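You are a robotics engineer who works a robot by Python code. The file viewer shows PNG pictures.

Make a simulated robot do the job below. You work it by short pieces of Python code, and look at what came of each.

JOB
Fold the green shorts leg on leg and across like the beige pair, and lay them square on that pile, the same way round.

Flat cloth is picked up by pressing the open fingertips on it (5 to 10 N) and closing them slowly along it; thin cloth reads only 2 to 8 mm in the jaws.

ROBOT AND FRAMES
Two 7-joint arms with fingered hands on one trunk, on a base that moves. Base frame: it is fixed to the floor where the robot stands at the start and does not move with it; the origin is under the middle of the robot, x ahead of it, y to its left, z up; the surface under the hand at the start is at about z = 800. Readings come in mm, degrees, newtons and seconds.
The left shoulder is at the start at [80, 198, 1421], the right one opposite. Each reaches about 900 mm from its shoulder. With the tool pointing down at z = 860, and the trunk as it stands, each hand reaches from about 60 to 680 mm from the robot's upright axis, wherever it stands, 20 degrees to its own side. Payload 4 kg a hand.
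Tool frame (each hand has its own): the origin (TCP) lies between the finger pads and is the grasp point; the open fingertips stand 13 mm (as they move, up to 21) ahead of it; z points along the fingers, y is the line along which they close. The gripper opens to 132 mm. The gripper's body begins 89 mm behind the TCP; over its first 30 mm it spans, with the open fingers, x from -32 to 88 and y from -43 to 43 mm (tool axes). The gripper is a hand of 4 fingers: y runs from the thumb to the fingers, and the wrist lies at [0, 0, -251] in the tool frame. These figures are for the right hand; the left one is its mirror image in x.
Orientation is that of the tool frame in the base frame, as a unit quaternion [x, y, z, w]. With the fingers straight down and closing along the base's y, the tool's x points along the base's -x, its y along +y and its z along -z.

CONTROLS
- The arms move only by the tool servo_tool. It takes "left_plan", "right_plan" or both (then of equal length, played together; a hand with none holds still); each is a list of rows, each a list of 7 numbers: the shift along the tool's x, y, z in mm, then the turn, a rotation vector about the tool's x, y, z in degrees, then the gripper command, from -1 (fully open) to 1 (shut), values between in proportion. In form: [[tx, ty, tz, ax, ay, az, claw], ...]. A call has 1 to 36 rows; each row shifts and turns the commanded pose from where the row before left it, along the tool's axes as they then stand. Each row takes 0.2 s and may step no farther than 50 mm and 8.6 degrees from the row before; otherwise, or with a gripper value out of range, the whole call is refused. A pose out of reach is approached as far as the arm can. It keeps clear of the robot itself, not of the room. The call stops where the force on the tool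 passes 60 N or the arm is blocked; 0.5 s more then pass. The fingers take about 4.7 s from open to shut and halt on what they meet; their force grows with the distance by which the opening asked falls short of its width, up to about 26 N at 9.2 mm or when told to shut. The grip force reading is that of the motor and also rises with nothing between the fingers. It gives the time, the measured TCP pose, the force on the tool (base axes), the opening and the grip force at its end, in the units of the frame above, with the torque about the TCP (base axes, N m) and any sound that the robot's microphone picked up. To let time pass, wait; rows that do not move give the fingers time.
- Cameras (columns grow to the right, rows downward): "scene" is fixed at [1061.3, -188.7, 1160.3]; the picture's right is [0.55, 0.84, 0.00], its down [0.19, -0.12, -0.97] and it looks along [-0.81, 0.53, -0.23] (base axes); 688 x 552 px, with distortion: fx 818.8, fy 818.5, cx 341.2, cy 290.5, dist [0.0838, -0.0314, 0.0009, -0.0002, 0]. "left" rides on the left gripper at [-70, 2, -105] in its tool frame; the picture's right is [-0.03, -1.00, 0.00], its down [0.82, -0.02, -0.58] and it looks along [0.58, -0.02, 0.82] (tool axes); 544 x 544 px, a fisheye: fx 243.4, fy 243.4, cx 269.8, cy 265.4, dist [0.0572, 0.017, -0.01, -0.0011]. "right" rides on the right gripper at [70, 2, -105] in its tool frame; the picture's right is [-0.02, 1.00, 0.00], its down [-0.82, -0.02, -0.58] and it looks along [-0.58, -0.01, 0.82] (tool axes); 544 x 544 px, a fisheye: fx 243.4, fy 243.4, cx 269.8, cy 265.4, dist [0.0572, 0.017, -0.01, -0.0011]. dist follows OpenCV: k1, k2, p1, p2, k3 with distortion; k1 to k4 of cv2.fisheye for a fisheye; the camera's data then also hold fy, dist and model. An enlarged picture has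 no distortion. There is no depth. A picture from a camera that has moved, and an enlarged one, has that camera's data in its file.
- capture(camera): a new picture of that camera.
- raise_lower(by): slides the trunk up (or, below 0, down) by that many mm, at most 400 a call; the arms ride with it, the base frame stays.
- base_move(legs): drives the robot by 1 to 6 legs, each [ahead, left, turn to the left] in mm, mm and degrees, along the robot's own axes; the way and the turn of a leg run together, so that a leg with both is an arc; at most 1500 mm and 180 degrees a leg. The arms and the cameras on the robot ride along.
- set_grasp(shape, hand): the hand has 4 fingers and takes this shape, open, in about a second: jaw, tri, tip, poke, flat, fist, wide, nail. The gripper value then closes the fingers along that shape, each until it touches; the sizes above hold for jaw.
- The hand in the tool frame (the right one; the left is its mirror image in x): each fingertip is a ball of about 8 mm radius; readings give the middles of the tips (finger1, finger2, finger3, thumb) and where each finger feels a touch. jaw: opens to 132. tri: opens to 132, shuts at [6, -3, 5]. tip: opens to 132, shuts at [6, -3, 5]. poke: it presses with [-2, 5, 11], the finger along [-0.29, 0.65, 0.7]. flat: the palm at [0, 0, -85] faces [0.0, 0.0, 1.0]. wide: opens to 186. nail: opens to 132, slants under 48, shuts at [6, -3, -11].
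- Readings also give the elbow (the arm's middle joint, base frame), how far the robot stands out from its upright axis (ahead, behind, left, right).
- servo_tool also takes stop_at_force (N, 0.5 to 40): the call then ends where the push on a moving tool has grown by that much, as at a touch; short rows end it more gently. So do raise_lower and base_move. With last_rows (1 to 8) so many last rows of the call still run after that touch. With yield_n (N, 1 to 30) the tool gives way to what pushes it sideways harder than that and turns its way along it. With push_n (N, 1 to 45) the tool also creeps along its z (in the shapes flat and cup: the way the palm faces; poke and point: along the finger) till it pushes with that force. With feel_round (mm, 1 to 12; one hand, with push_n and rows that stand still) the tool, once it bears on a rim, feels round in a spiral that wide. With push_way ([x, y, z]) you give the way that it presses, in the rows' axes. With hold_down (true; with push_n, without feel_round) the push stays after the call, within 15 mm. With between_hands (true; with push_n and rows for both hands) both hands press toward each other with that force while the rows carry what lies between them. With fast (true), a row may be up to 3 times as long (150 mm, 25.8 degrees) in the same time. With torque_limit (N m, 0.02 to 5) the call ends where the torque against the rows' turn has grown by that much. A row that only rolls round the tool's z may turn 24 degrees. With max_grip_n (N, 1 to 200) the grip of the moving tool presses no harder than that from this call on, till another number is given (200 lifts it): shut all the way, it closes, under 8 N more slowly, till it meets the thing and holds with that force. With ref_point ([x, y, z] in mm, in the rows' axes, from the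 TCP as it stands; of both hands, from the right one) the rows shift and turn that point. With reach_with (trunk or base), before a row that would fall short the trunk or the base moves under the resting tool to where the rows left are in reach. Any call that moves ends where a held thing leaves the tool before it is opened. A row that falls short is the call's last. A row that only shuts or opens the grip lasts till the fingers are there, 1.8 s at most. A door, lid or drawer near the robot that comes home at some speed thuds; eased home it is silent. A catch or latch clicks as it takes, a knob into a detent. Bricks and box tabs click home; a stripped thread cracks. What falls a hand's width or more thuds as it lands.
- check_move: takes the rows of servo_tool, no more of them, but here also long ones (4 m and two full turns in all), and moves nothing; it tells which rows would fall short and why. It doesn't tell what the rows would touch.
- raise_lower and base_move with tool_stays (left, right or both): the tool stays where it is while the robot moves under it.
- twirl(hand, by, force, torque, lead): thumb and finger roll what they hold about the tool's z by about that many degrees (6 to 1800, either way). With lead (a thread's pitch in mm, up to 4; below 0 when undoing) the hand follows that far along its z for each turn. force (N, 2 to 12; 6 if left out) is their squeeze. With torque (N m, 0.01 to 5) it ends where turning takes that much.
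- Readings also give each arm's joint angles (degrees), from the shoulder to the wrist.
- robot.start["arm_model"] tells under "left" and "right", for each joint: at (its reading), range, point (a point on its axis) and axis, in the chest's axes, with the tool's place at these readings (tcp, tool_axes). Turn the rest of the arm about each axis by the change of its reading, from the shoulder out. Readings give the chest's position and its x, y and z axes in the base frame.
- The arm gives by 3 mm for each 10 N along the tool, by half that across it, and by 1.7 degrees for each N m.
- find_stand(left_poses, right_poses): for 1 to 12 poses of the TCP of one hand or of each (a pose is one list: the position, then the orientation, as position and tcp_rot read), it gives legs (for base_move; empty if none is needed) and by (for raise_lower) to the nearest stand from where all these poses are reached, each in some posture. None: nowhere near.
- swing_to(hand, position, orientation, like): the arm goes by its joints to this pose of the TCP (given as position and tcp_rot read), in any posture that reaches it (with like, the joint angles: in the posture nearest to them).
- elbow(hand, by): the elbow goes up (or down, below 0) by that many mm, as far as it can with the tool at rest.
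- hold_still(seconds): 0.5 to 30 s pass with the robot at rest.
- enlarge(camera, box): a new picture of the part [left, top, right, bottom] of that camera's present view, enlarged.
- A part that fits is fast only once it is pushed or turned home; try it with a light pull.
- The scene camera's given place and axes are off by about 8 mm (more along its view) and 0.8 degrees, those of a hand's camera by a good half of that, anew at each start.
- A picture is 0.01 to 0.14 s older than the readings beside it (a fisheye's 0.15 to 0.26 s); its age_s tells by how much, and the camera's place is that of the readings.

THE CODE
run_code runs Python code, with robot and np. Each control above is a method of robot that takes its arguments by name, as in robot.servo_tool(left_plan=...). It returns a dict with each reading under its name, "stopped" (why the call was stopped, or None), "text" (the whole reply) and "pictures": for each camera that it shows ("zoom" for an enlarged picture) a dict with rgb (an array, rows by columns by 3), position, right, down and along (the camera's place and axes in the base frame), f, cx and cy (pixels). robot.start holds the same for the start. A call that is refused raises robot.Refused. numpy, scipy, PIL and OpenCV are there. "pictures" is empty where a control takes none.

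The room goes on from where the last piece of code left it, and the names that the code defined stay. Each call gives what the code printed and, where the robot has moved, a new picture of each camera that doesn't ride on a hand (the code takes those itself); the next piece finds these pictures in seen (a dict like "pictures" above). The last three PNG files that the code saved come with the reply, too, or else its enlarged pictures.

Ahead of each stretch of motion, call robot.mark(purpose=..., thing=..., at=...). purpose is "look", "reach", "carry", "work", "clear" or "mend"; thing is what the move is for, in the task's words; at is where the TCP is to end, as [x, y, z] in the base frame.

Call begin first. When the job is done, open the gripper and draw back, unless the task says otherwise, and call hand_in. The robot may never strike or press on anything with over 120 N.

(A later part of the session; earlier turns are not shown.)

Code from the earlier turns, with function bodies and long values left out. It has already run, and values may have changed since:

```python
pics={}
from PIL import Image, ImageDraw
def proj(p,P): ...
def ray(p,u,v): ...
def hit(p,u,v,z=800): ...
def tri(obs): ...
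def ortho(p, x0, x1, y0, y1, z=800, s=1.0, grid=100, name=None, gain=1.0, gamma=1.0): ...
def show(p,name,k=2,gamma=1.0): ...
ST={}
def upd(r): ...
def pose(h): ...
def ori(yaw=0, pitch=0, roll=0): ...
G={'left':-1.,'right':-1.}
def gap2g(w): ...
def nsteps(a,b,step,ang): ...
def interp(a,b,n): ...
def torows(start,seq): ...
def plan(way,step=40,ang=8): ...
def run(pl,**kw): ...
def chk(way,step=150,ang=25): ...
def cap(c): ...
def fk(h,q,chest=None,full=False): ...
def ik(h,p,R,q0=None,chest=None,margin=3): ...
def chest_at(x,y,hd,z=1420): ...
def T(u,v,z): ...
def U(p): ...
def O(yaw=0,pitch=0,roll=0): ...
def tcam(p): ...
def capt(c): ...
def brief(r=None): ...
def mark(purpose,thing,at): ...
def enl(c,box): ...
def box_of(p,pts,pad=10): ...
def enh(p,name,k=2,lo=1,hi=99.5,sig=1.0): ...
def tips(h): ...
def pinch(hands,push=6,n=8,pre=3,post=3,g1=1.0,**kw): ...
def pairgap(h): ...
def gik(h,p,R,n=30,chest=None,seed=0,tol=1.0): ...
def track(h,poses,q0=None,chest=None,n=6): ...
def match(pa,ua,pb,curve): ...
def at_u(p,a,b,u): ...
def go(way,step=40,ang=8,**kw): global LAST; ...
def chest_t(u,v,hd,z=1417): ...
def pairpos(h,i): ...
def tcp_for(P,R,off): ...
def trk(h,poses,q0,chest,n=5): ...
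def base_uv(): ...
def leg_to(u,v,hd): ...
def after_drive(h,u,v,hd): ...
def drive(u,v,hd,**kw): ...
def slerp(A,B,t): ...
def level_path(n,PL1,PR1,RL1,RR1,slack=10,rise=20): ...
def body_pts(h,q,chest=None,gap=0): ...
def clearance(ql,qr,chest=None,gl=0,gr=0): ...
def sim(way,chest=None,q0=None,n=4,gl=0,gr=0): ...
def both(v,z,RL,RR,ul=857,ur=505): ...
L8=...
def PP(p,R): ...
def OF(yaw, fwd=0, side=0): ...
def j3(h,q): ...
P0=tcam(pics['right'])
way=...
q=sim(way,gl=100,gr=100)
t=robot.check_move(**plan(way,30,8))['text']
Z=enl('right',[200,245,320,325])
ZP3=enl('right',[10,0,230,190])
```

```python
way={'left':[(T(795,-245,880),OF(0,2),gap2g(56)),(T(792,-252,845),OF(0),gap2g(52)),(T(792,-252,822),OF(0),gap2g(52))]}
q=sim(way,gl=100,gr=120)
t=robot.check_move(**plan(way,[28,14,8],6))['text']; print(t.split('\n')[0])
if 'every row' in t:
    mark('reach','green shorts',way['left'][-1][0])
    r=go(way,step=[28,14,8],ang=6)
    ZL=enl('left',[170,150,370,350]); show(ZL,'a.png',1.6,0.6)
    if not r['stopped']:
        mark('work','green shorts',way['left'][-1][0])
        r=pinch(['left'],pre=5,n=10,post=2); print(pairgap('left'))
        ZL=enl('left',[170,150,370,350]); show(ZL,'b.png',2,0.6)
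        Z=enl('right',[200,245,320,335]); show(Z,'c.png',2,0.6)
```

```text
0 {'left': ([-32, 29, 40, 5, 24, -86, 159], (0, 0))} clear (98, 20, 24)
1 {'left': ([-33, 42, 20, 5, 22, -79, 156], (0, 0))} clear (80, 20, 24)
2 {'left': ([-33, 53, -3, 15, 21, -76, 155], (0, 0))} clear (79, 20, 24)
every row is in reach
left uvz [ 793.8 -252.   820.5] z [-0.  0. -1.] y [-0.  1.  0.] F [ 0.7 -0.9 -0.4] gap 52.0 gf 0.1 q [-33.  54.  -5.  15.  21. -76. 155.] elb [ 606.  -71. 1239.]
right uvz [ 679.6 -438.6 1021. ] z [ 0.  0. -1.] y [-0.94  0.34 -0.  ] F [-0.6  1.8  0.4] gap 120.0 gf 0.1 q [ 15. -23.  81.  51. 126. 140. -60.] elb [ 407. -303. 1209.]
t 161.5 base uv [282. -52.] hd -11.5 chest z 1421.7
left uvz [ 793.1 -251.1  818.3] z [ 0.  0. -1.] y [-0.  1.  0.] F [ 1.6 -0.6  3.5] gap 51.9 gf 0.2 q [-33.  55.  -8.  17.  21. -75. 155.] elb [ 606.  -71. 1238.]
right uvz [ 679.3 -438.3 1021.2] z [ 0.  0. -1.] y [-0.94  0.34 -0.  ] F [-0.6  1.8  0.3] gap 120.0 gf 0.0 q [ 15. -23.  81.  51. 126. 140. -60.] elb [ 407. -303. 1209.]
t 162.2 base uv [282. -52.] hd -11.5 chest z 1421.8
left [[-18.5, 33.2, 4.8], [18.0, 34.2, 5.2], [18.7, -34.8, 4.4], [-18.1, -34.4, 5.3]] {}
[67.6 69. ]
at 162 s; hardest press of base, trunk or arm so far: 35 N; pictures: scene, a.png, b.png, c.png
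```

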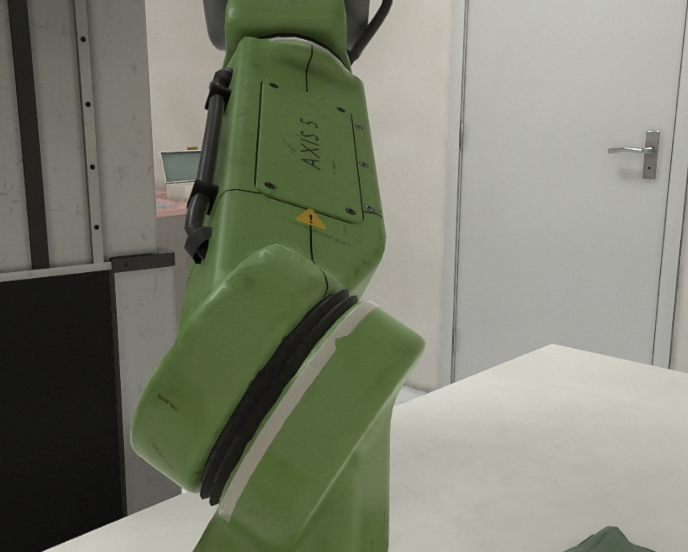

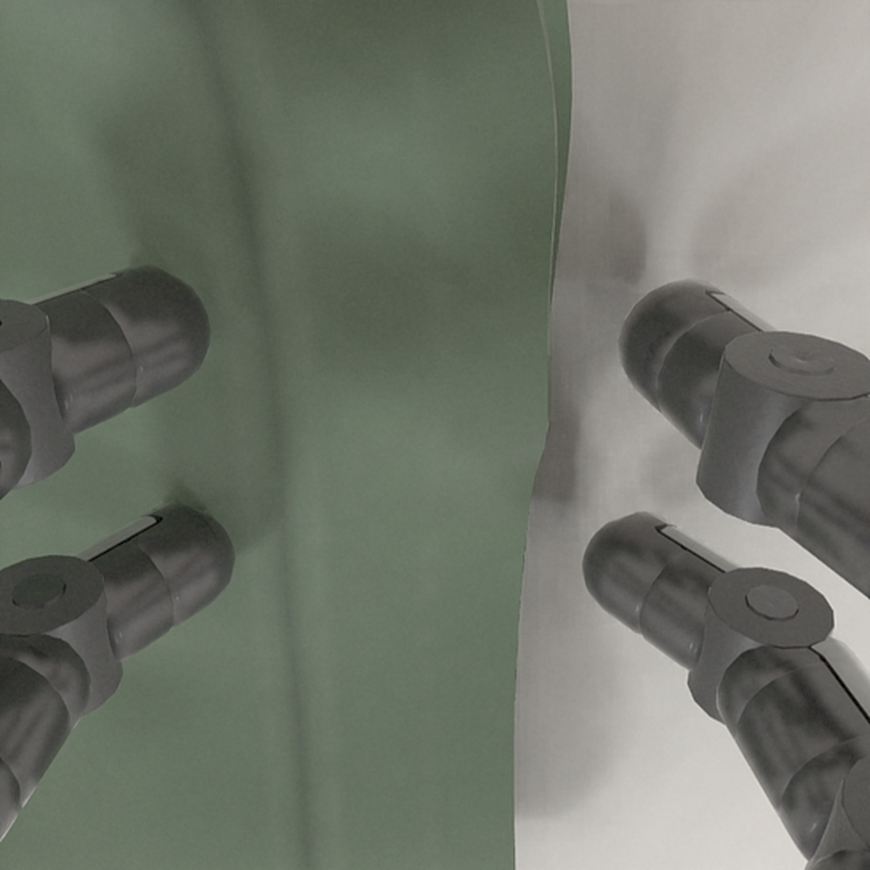

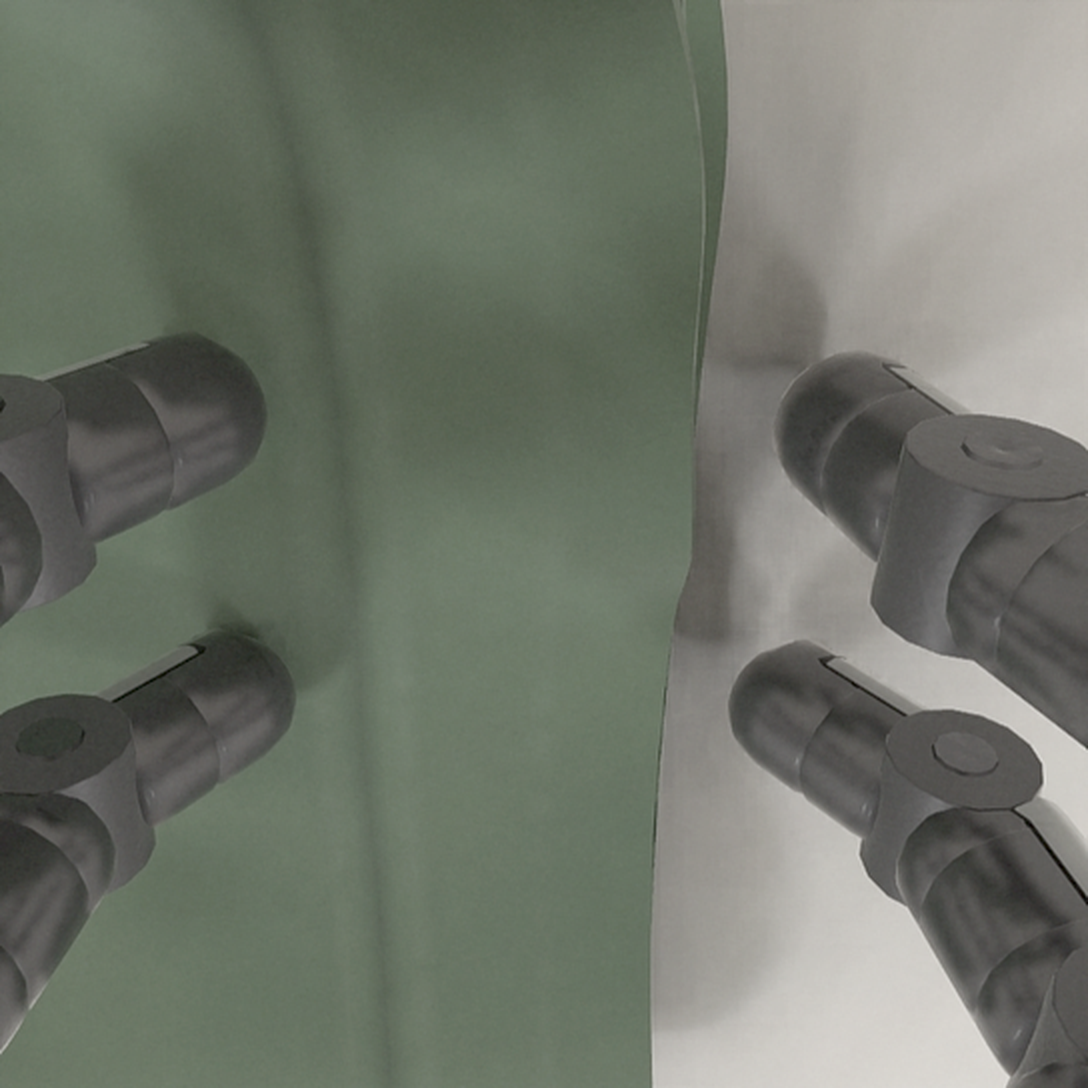

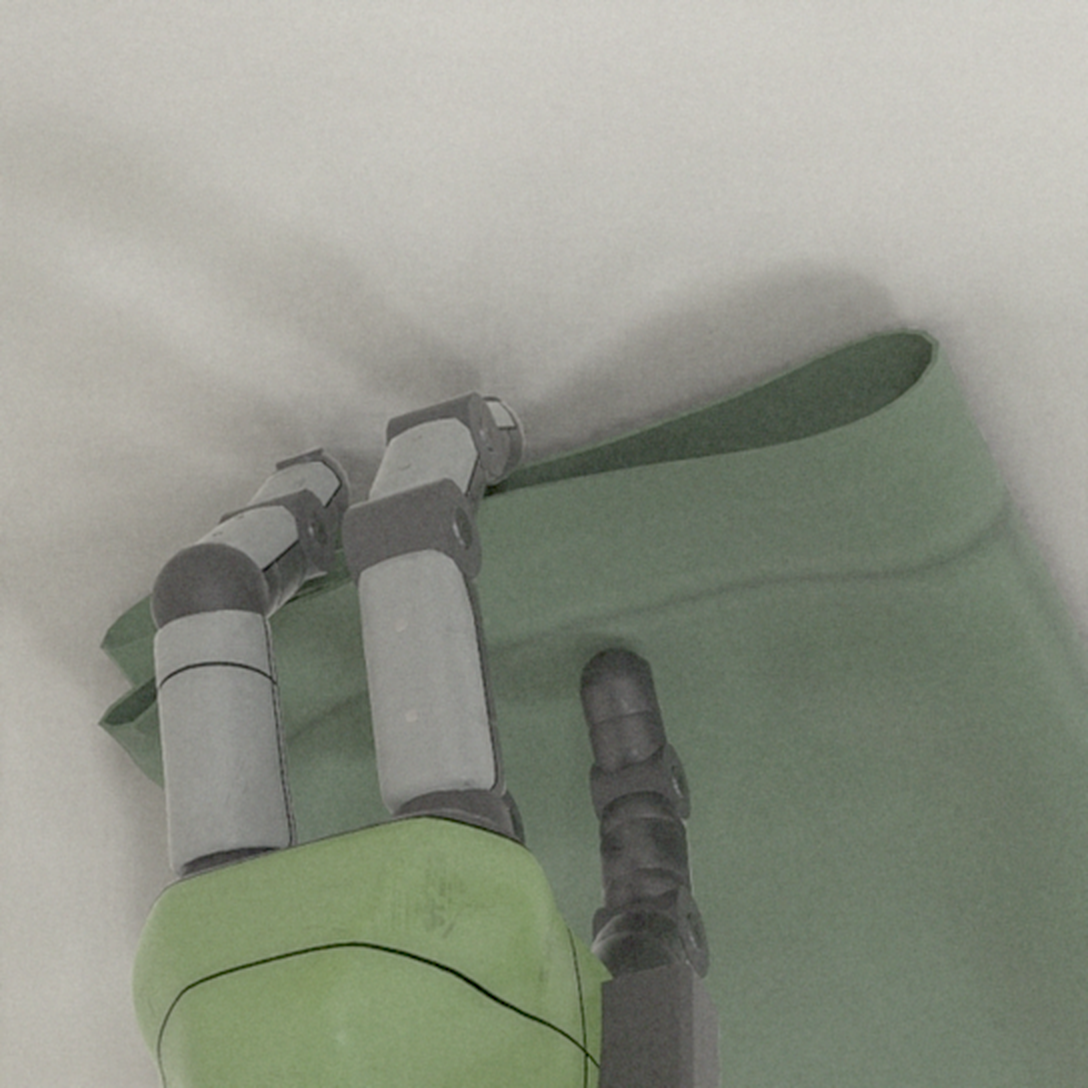

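```python
print(r['stopped']); print(r['text'])
```

```text
None
time_s: 162.2
left_position: [829.6, -61.9, 818.3]
left_tcp_rot: [-0.116, 0.993, 0.002, 0.0]
left_wrist_force: [1.7, -0.2, 3.5]
left_mean force: [1.07, -0.33, 1.33]
left_torque: [0.13, 0.43, -0.01]
left_finger_gap: 51.9
left_grasp_force: 0.2
left_shape: jaw
left_fingertips: [[-18.5, 33.2, 4.8], [18.0, 34.2, 5.2], [18.7, -34.8, 4.4], [-18.1, -34.4, 5.3]]
left_joint angles: [-32.6, 55.2, -8.1, 16.6, 20.8, -75.1, 155.1]
left_elbow: [606.0, 70.0, 1238.0]
left hand out of reach, approached as far as the arm can: row 2 (row 2: the arm is stretched; short by 0.0 mm and 0.0 degrees)
right_position: [761.9, -270.3, 1021.2]
right_tcp_rot: [-0.665, 0.747, -0.001, 0.002]
right_wrist_force: [-1.0, 1.6, 0.3]
right_mean force: [-0.99, 1.65, 0.4]
right_torque: [-0.16, -0.27, 0.04]
right_finger_gap: 120.0
right_grasp_force: 0.0
right_shape: jaw
right_fingertips: [[17.6, 68.5, 5.1], [-17.8, 67.7, 4.5], [-18.1, -68.4, 5.4], [18.5, -67.3, 5.9]]
right_joint angles: [15.0, -23.3, 81.2, 51.0, 126.5, 139.5, -60.0]
right_elbow: [466.0, -201.0, 1209.0]
left joints allow a turn about the tool's z of: [10.0, -10.0]
trunk travel left (down, up): [-831.0, 9.0]
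robot x, y, heading: [286.5, 13.9, 1.8]
stands out: [630.0, 280.0, 290.0, 400.0]
chest position: [289.8, 13.5, 1421.8]
chest axes: [[0.9994, 0.0336, -0.0022], [-0.0336, 0.9994, 0.0012], [0.0022, -0.0011, 1.0]]
hardest press of base, trunk or arm so far: 35 N
stops so far: 1
at 162 s; hardest press of base, trunk or arm so far: 35 N; pictures: none, as the robot has not moved
```

```python
G['left']=gap2g(52)
ch=chest_t(282,-52,-11.5,1376)
P=[(T(792,-252,812),OF(0)),(T(790,-130,945),OF(0,3)),(T(787,10,1062),OF(0,8)),(T(784,140,965),OF(0,3)),(T(782,262,832),OF(0,0))]
for x in trk('left',P,ST['left_joint angles'],ch): print(x,j3('left',x[0]))
mark('work','green shorts',pose('left')[0])
r=upd(robot.raise_lower(by=-45,tool_stays='both')); brief(r)
r=pinch(['left'],pre=4,n=10,post=2); print(pairgap('left'))
ZL=enl('left',[170,150,370,350]); show(ZL,'b.png',2,0.6)
Z=enl('right',[200,245,320,335]); show(Z,'c.png',2,0.6)
```

```text
(array([-32.,  39.,   9.,  31.,  28., -94., 162.]), (0, 0)) (array([ 168.,  141., -130.]), array([ 295.,   62., -216.]))
(array([ -22.,   -4.,   63.,   45.,   44., -127.,  169.]), (0, 0)) (array([  68.,  201., -167.]), array([ 218.,  140., -223.]))
(array([  -7.,  -26.,   90.,   58.,   60., -150.,  169.]), (0, 0)) (array([   5.,  206., -151.]), array([ 171.,  185., -192.]))
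(array([  14.,  -24.,   70.,   67.,   55., -141.,  143.]), (0, 0)) (array([  12.,  180., -153.]), array([ 154.,  216., -244.]))
(array([  31.,  -11.,   49.,   55.,   38., -114.,  108.]), (0, 0)) (array([  51.,  180., -165.]), array([ 164.,  248., -275.]))
left uvz [ 793.3 -251.7  818.3] z [ 0.    0.01 -1.  ] y [-0.    1.    0.01] F [ 1.6 -1.8  3.3] gap 52.2 gf 0.0 q [-33.  42.  -4.  44.  30. -99. 164.] elb [ 577.  -45. 1147.]
right uvz [ 678.9 -438.  1021.2] z [ 0.  0. -1.] y [-0.94  0.34 -0.  ] F [0.7 2.4 0.5] gap 120.0 gf 0.0 q [ 15. -24.  91.  46. 121. 146. -65.] elb [ 411. -305. 1192.]
t 163.9 base uv [282. -52.] hd -11.5 chest z 1378.9
left uvz [ 793.6 -250.9  816.7] z [ 0.    0.01 -1.  ] y [-0.    1.    0.01] F [1.7 2.  6. ] gap 15.3 gf 26.2 q [-33.  43.  -4.  43.  30. -99. 164.] elb [ 578.  -45. 1147.]
right uvz [ 679.3 -438.  1021.3] z [ 0.  0. -1.] y [-0.94  0.34 -0.  ] F [-1.5  1.5  0.9] gap 120.0 gf 0.1 q [ 15. -24.  91.  46. 121. 146. -65.] elb [ 411. -305. 1192.]
t 168.8 base uv [282. -52.] hd -11.5 chest z 1379.1
left [[-18.2, 8.0, 1.9], [18.0, 11.6, 2.9], [17.6, -8.9, 2.6], [-17.7, -10.7, 1.7]] {}
[18.7 20.5]
at 169 s; hardest press of base, trunk or arm so far: 35 N; pictures: scene, b.png, c.png
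```

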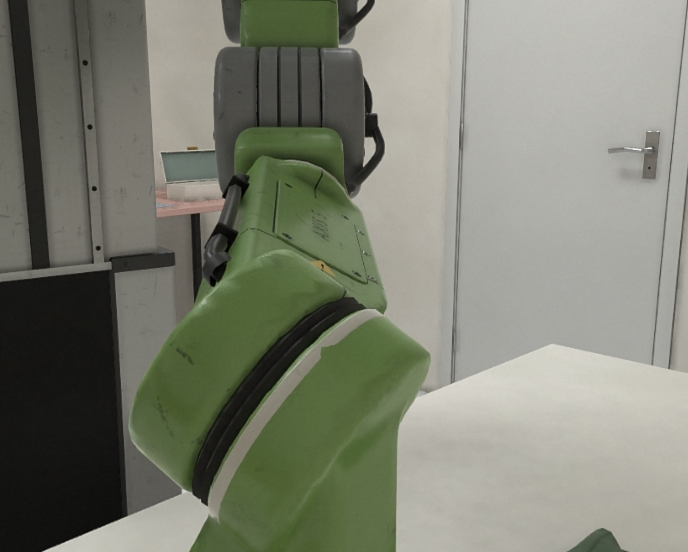

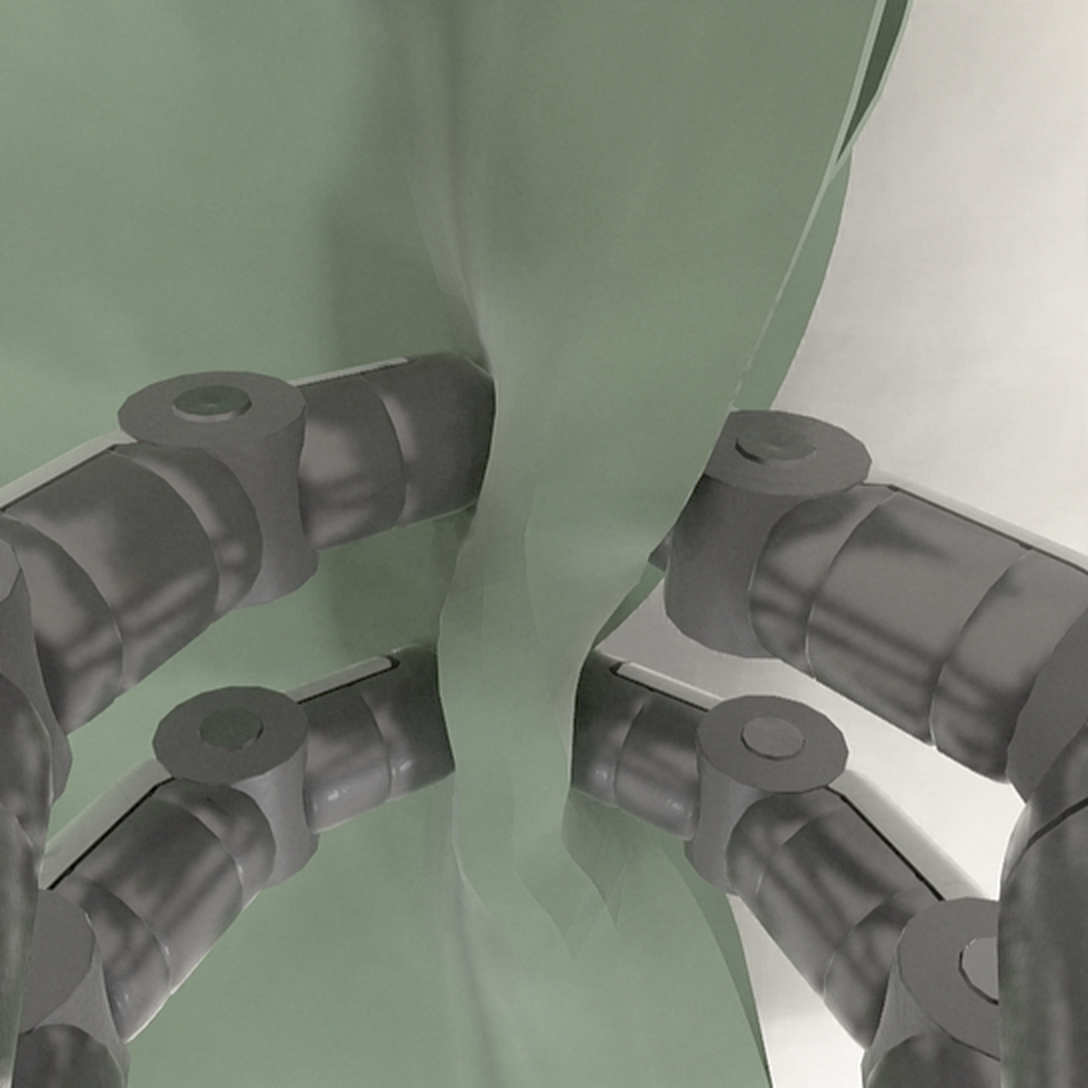

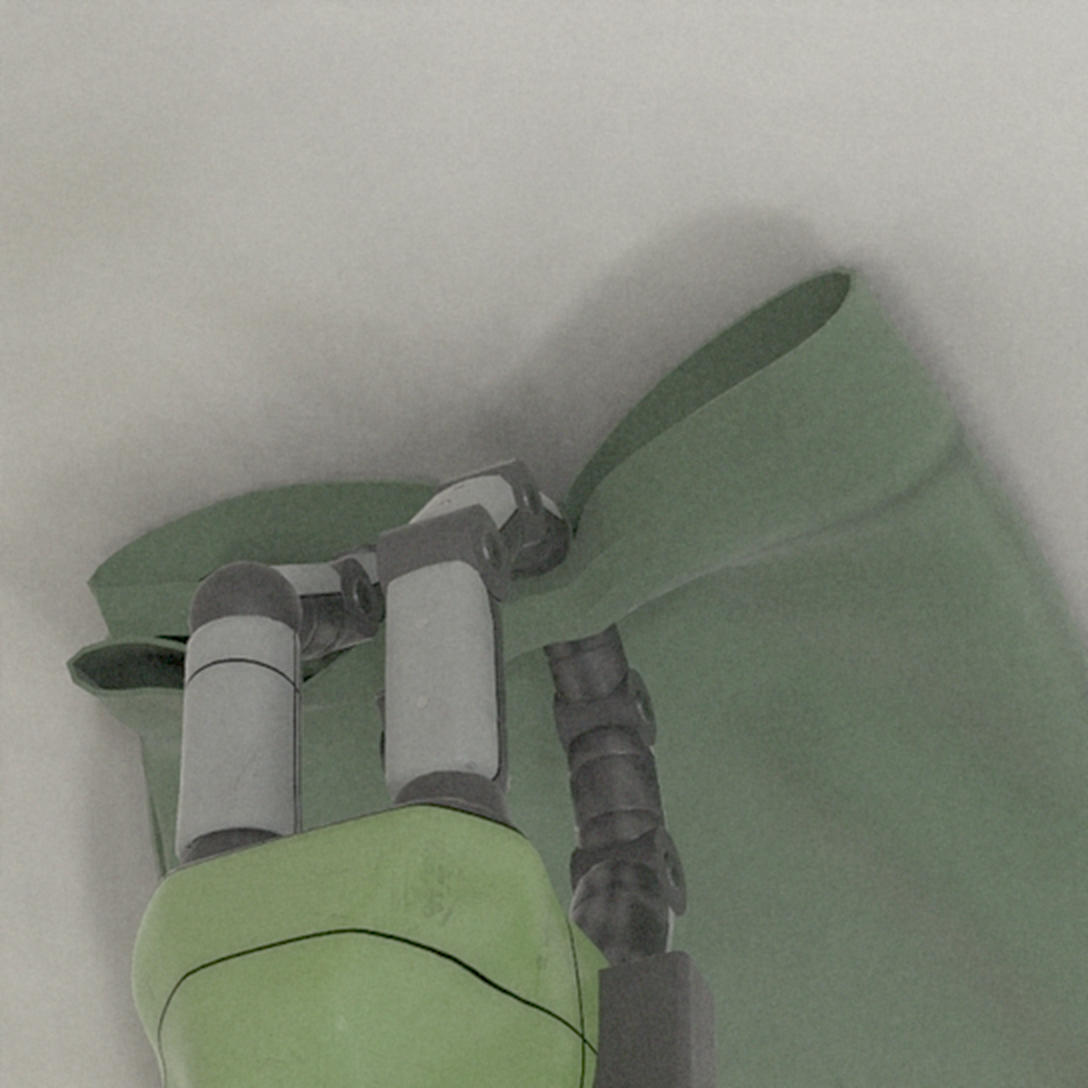

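```python
mark('work','green shorts',T(787,10,1062))
r=go({'left':[(T(792,-243,845),OF(0),1),(T(791,-190,900),OF(-1,1),1)]},step=[10,18],ang=5); print(pairgap('left'))
ZL=enl('left',[170,120,370,420]); show(ZL,'b.png',2,0.6)
Z=enl('right',[180,250,330,390]); show(Z,'c.png',2,0.6)
```

```text
left uvz [ 790.4 -189.7  897.5] z [ 0.02  0.   -1.  ] y [0.01 1.   0.  ] F [-0.1 -1.4 -1.3] gap 15.0 gf 25.8 q [ -28.   18.   24.   60.   44. -126.  173.] elb [ 547.    5. 1122.]
right uvz [ 679.7 -438.6 1021.1] z [ 0. -0. -1.] y [-0.94  0.34 -0.  ] F [-0.9  1.5  0. ] gap 120.0 gf 0.1 q [ 15. -24.  90.  46. 122. 146. -65.] elb [ 411. -305. 1193.]
t 171.5 base uv [282. -52.] hd -11.5 chest z 1382.6
[18.8 20.5]
at 172 s; hardest press of base, trunk or arm so far: 35 N; pictures: scene, b.png, c.png
```

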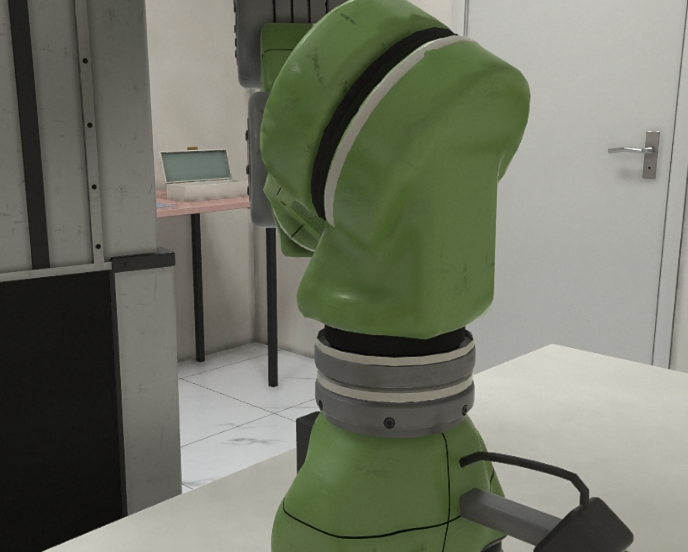

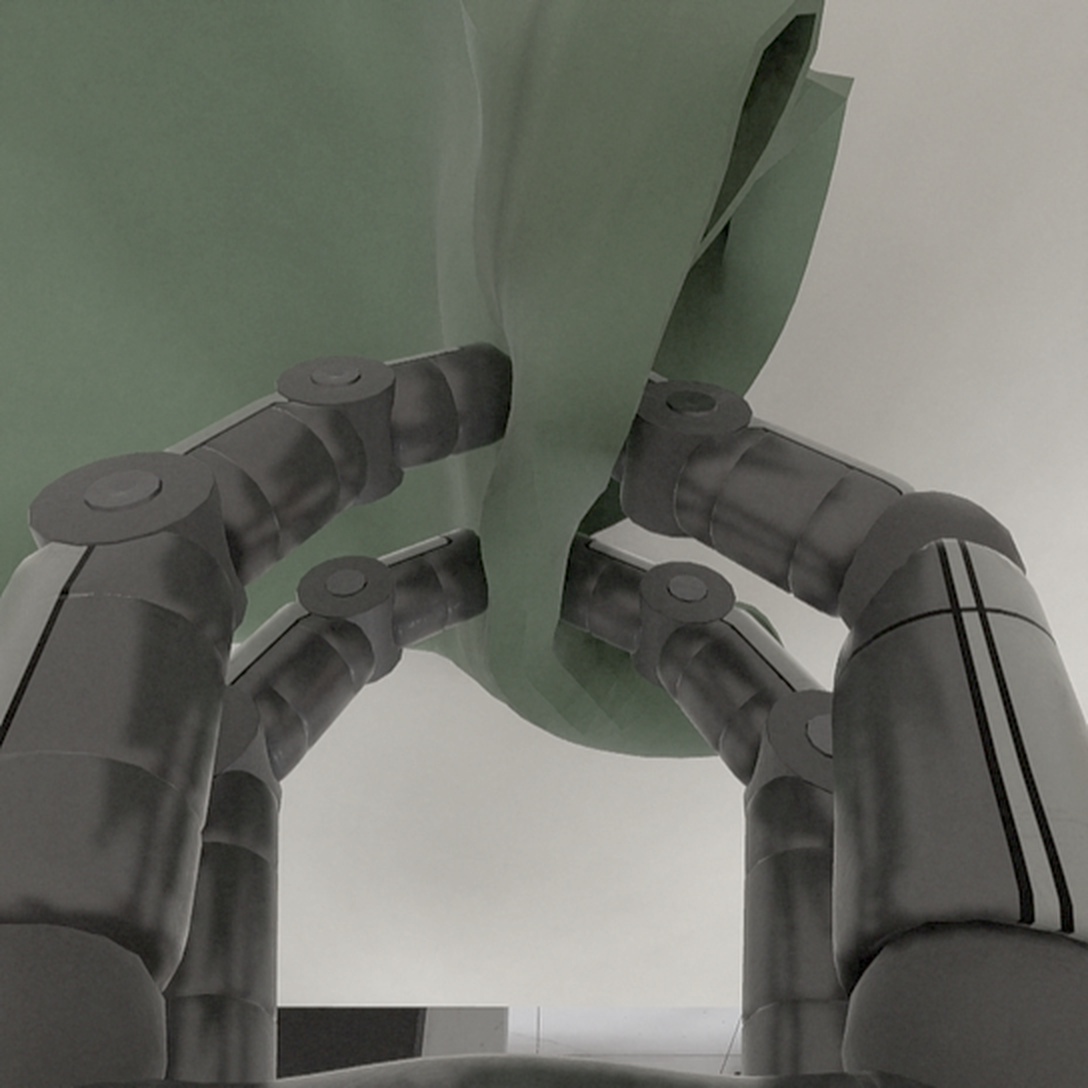

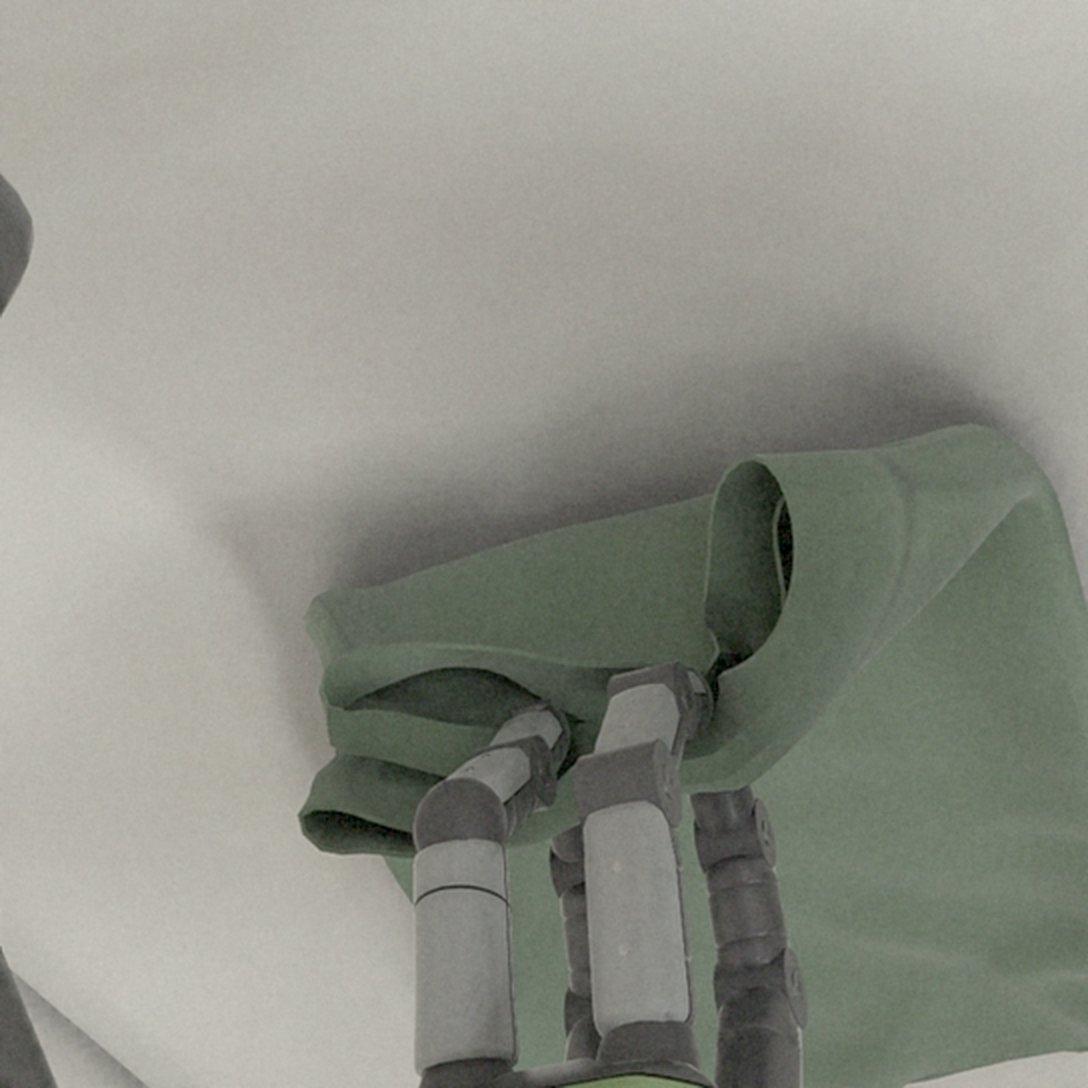

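```python
way={'left':[(T(790,-90,985),OF(-6,3),1),(T(788,-10,1042),OF(-8,7),1),(T(787,50,1035),OF(-6,7),1),(T(785,140,955),OF(-2,3),1),(T(784,215,872),OF(0,0),1)]}
q=sim(way,gr=120)
t=robot.check_move(**plan(way,22,5))['text']; print(t.split('\n')[0])
if 'every row' in t:
    mark('work','green shorts',T(783,238,835))
    r=go(way,step=22,ang=5); print(pairgap('left'))
    L16=capt('left'); show(L16,'a.png',2,0.7)
    Z=enl('right',[200,300,360,420]); show(Z,'b.png',2,0.6); R16=Z
    ortho(L16,620,1020,-60,340,z=815,s=2.4,grid=20,name='c.png',gain=1.4)
```

```text
0 {'left': ([-18, -8, 64, 56, 54, -142, 168], (0, 0))} clear (154, 23, 24)
1 {'left': ([-9, -21, 79, 63, 61, -152, 165], (0, 0))} clear (247, 23, 24)
2 {'left': ([0, -25, 78, 69, 62, -152, 159], (0, 0))} clear (257, 4, 4)
3 {'left': ([14, -21, 62, 72, 55, -141, 140], (0, 0))} clear (243, 4, 4)
4 {'left': ([25, -14, 50, 64, 44, -124, 120], (0, 0))} clear (241, 4, 4)
every row is in reach
left uvz [786.5 214.7 869.4] z [-0.   -0.01 -1.  ] y [ 0.01  1.   -0.01] F [ 1.5 -0.2 -1.4] gap 13.8 gf 26.2 q [  24.   -8.   38.   74.   47. -129.  123.] elb [ 487.  147. 1088.]
right uvz [ 679.7 -437.2 1021.4] z [ 0. -0. -1.] y [-0.94  0.34 -0.  ] F [0.5 1.5 0.4] gap 120.0 gf 0.0 q [ 15. -24.  90.  46. 122. 146. -65.] elb [ 411. -305. 1193.]
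t 178.5 base uv [282. -52.] hd -11.5 chest z 1382.3
[16.6 22.2]
at 179 s; hardest press of base, trunk or arm so far: 35 N; pictures: scene, a.png, b.png, c.png
```

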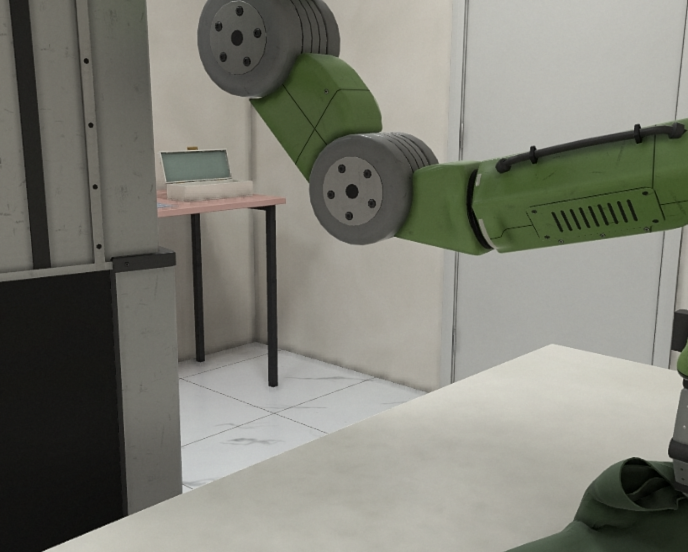

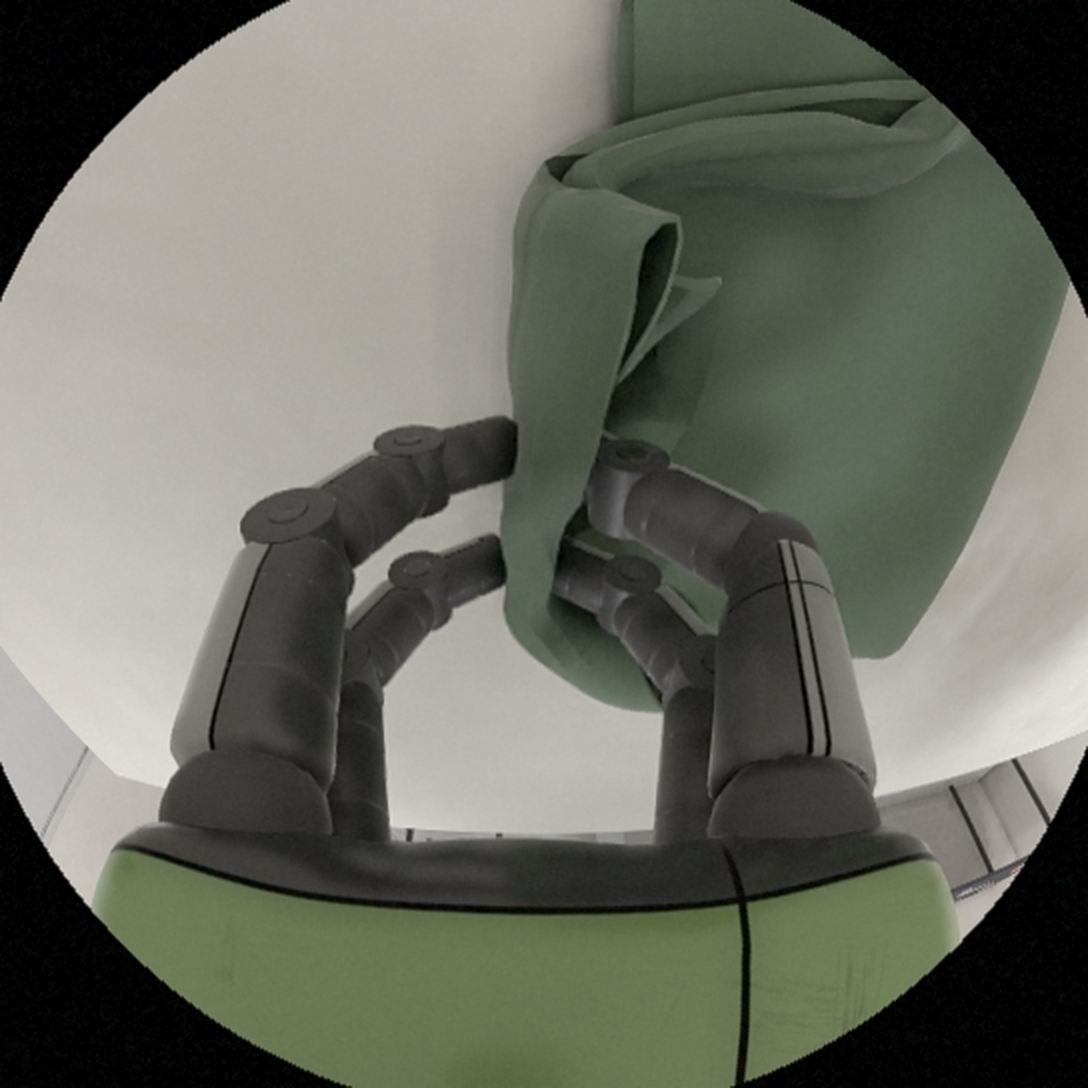

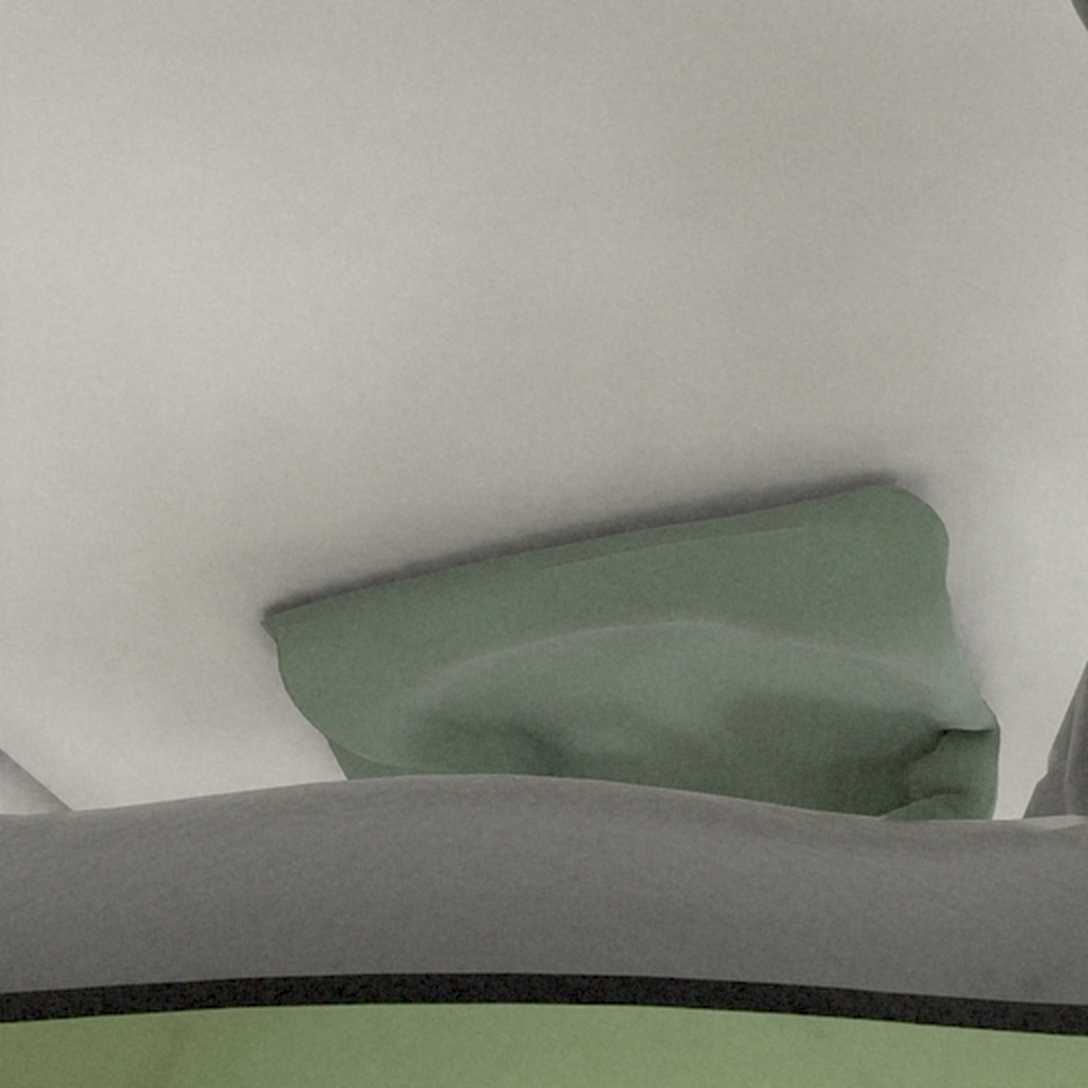

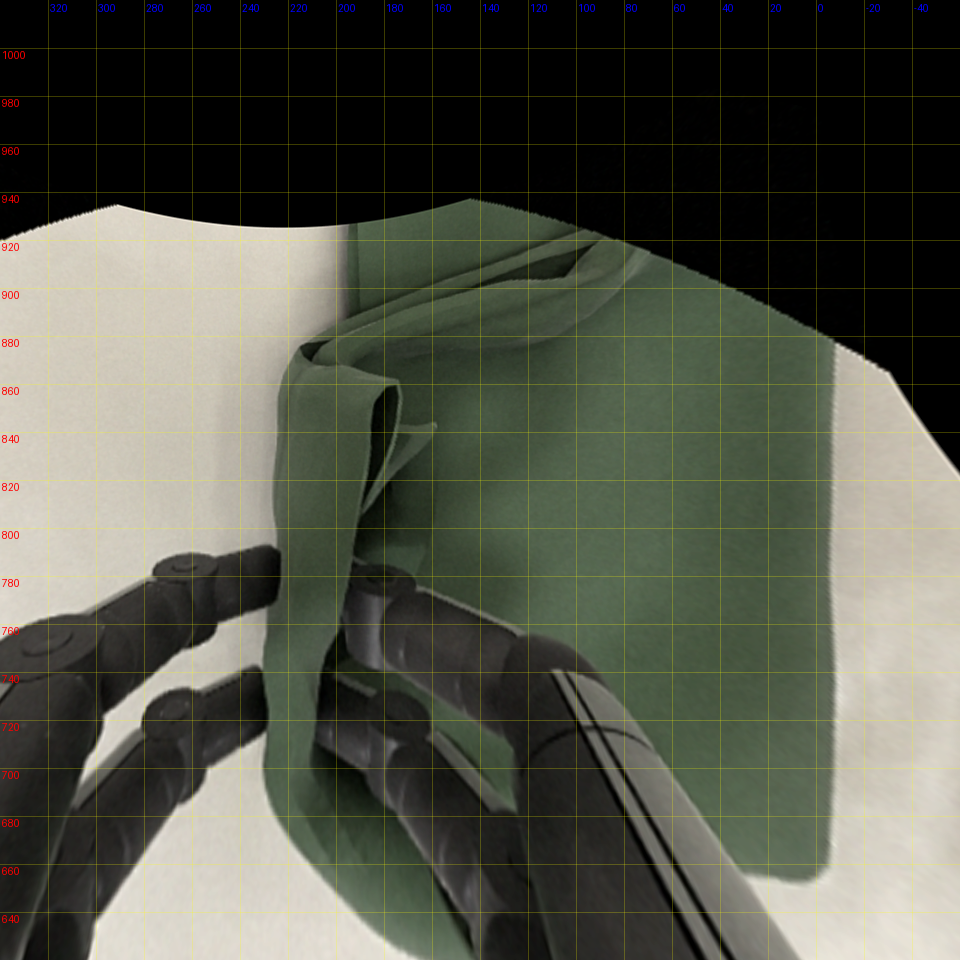

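```python
for z in (805,815,825,835):
    print(z,'L',hit(L16,905/2,640/2,z).round(),hit(L16,985/2,495/2,z).round(),hit(L16,1065/2,300/2,z).round(),'R',hit(R16,870/2,488/2,z).round(),hit(R16,560/2,545/2,z).round(),hit(R16,268/2,622/2,z).round())
print(L16['position'],R16['position'])
for s in (-35,-45,-55):
    print(s); sim({'left':[(T(784,240,842),OF(0,0,s),1),(T(784,300,900),OF(0,0,s),1)]})
Z=enl('scene',[500,420,688,552]); show(Z,'a.png',1.6,0.6)
```

```text
805 L [655. -20. 805.] [763. -18. 805.] [869. -23. 805.] R [692.  20. 805.] [817.  14. 805.] [953.  25. 805.]
815 L [667.  -6. 815.] [768.  -4. 815.] [868.  -9. 815.] R [691.   4. 815.] [812.  -2. 815.] [944.   8. 815.]
825 L [679.   8. 825.] [774.  10. 825.] [867.   5. 825.] R [689. -12. 825.] [807. -18. 825.] [935.  -8. 825.]
835 L [691.  22. 835.] [779.  24. 835.] [867.  20. 835.] R [688. -29. 835.] [802. -34. 835.] [925. -25. 835.]
[856.29992965 216.61837523 974.        ] [ 653.27745108 -502.25741598 1125.7       ]
-35
0 {'left': ([45, 8, 33, 43, 77, -131, 106], (0, 0))} clear (252, 4, 4)
1 {'left': ([51, 14, 37, 39, 87, -145, 114], (0, 0))} clear (273, 0, 1)
-45
0 {'left': ([49, 19, 22, 37, 85, -134, 103], (0, 0))} clear (252, 4, 4)
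1 {'left': ([54, 25, 24, 34, 96, -150, 114], (0, 0))} clear (273, 0, 1)
-55
0 {'left': ([51, 35, 6, 24, 88, -131, 94], (0, 0))} clear (254, 4, 4)
1 {'left': ([56, 41, 8, 22, 97, -145, 105], (0, 0))} clear (273, 0, 1)
at 179 s; hardest press of base, trunk or arm so far: 35 N; pictures: a.png
```

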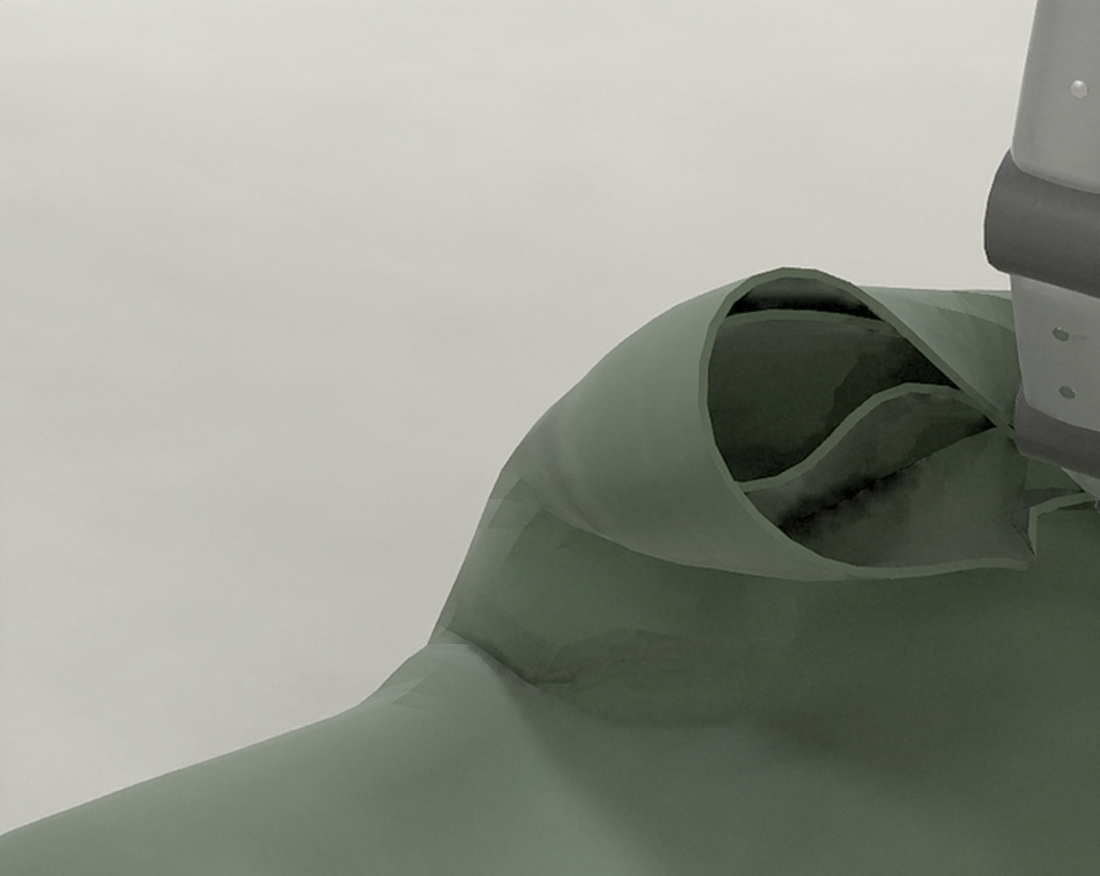

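```python
Rr=OF(0,0,-48)
way={'left':[(T(784,243,838),Rr,1)]}
t=robot.check_move(**plan(way,10,5))['text']; print(t.split('\n')[0])
if 'every row' in t:
    mark('work','green shorts',way['left'][0][0])
    r=go(way,step=10,ang=5); print(pairgap('left'))
    Lx=capt('left'); show(Lx,'a.png',1.6,0.7)
    mark('clear','green shorts',T(784,310,905))
    r=run({'left_plan':[[0,0,0,0,0,0,gap2g(40)]]})
    r=go({'left':[(T(784,285,858),Rr,gap2g(46)),(T(784,315,910),OF(0,0,-35),gap2g(60))]},step=12,ang=5)
    L17=capt('left'); show(L17,'b.png',2,0.7)
```

```text
every row is in reach
left uvz [783.8 243.3 837.7] z [ 0.   -0.74 -0.67] y [-0.    0.67 -0.74] F [ 0.5  0.1 -0.8] gap 12.6 gf 26.0 q [  50.   23.   19.   32.   86. -132.  100.] elb [ 559.  254. 1127.]
right uvz [ 679.7 -436.4 1021.7] z [ 0. -0. -1.] y [-0.94  0.34 -0.  ] F [ 1.   1.4 -0.4] gap 120.0 gf 0.0 q [ 15. -24.  90.  46. 122. 146. -65.] elb [ 411. -305. 1193.]
t 181.2 base uv [282. -52.] hd -11.5 chest z 1382.5
[17.5 19.2]
left uvz [784.3 314.9 909.3] z [ 0.   -0.57 -0.82] y [-0.    0.82 -0.57] F [ 0.6  0.4 -0.1] gap 59.0 gf 0.1 q [  52.   14.   42.   34.   87. -147.  114.] elb [ 551.  258. 1151.]
right uvz [ 679.6 -436.6 1021.6] z [ 0. -0. -1.] y [-0.94  0.34 -0.  ] F [-0.6  1.9 -0.1] gap 120.0 gf 0.1 q [ 15. -24.  91.  46. 121. 146. -65.] elb [ 412. -305. 1192.]
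t 185.2 base uv [282. -52.] hd -11.5 chest z 1378.2
at 185 s; hardest press of base, trunk or arm so far: 35 N; pictures: scene, a.png, b.png
```

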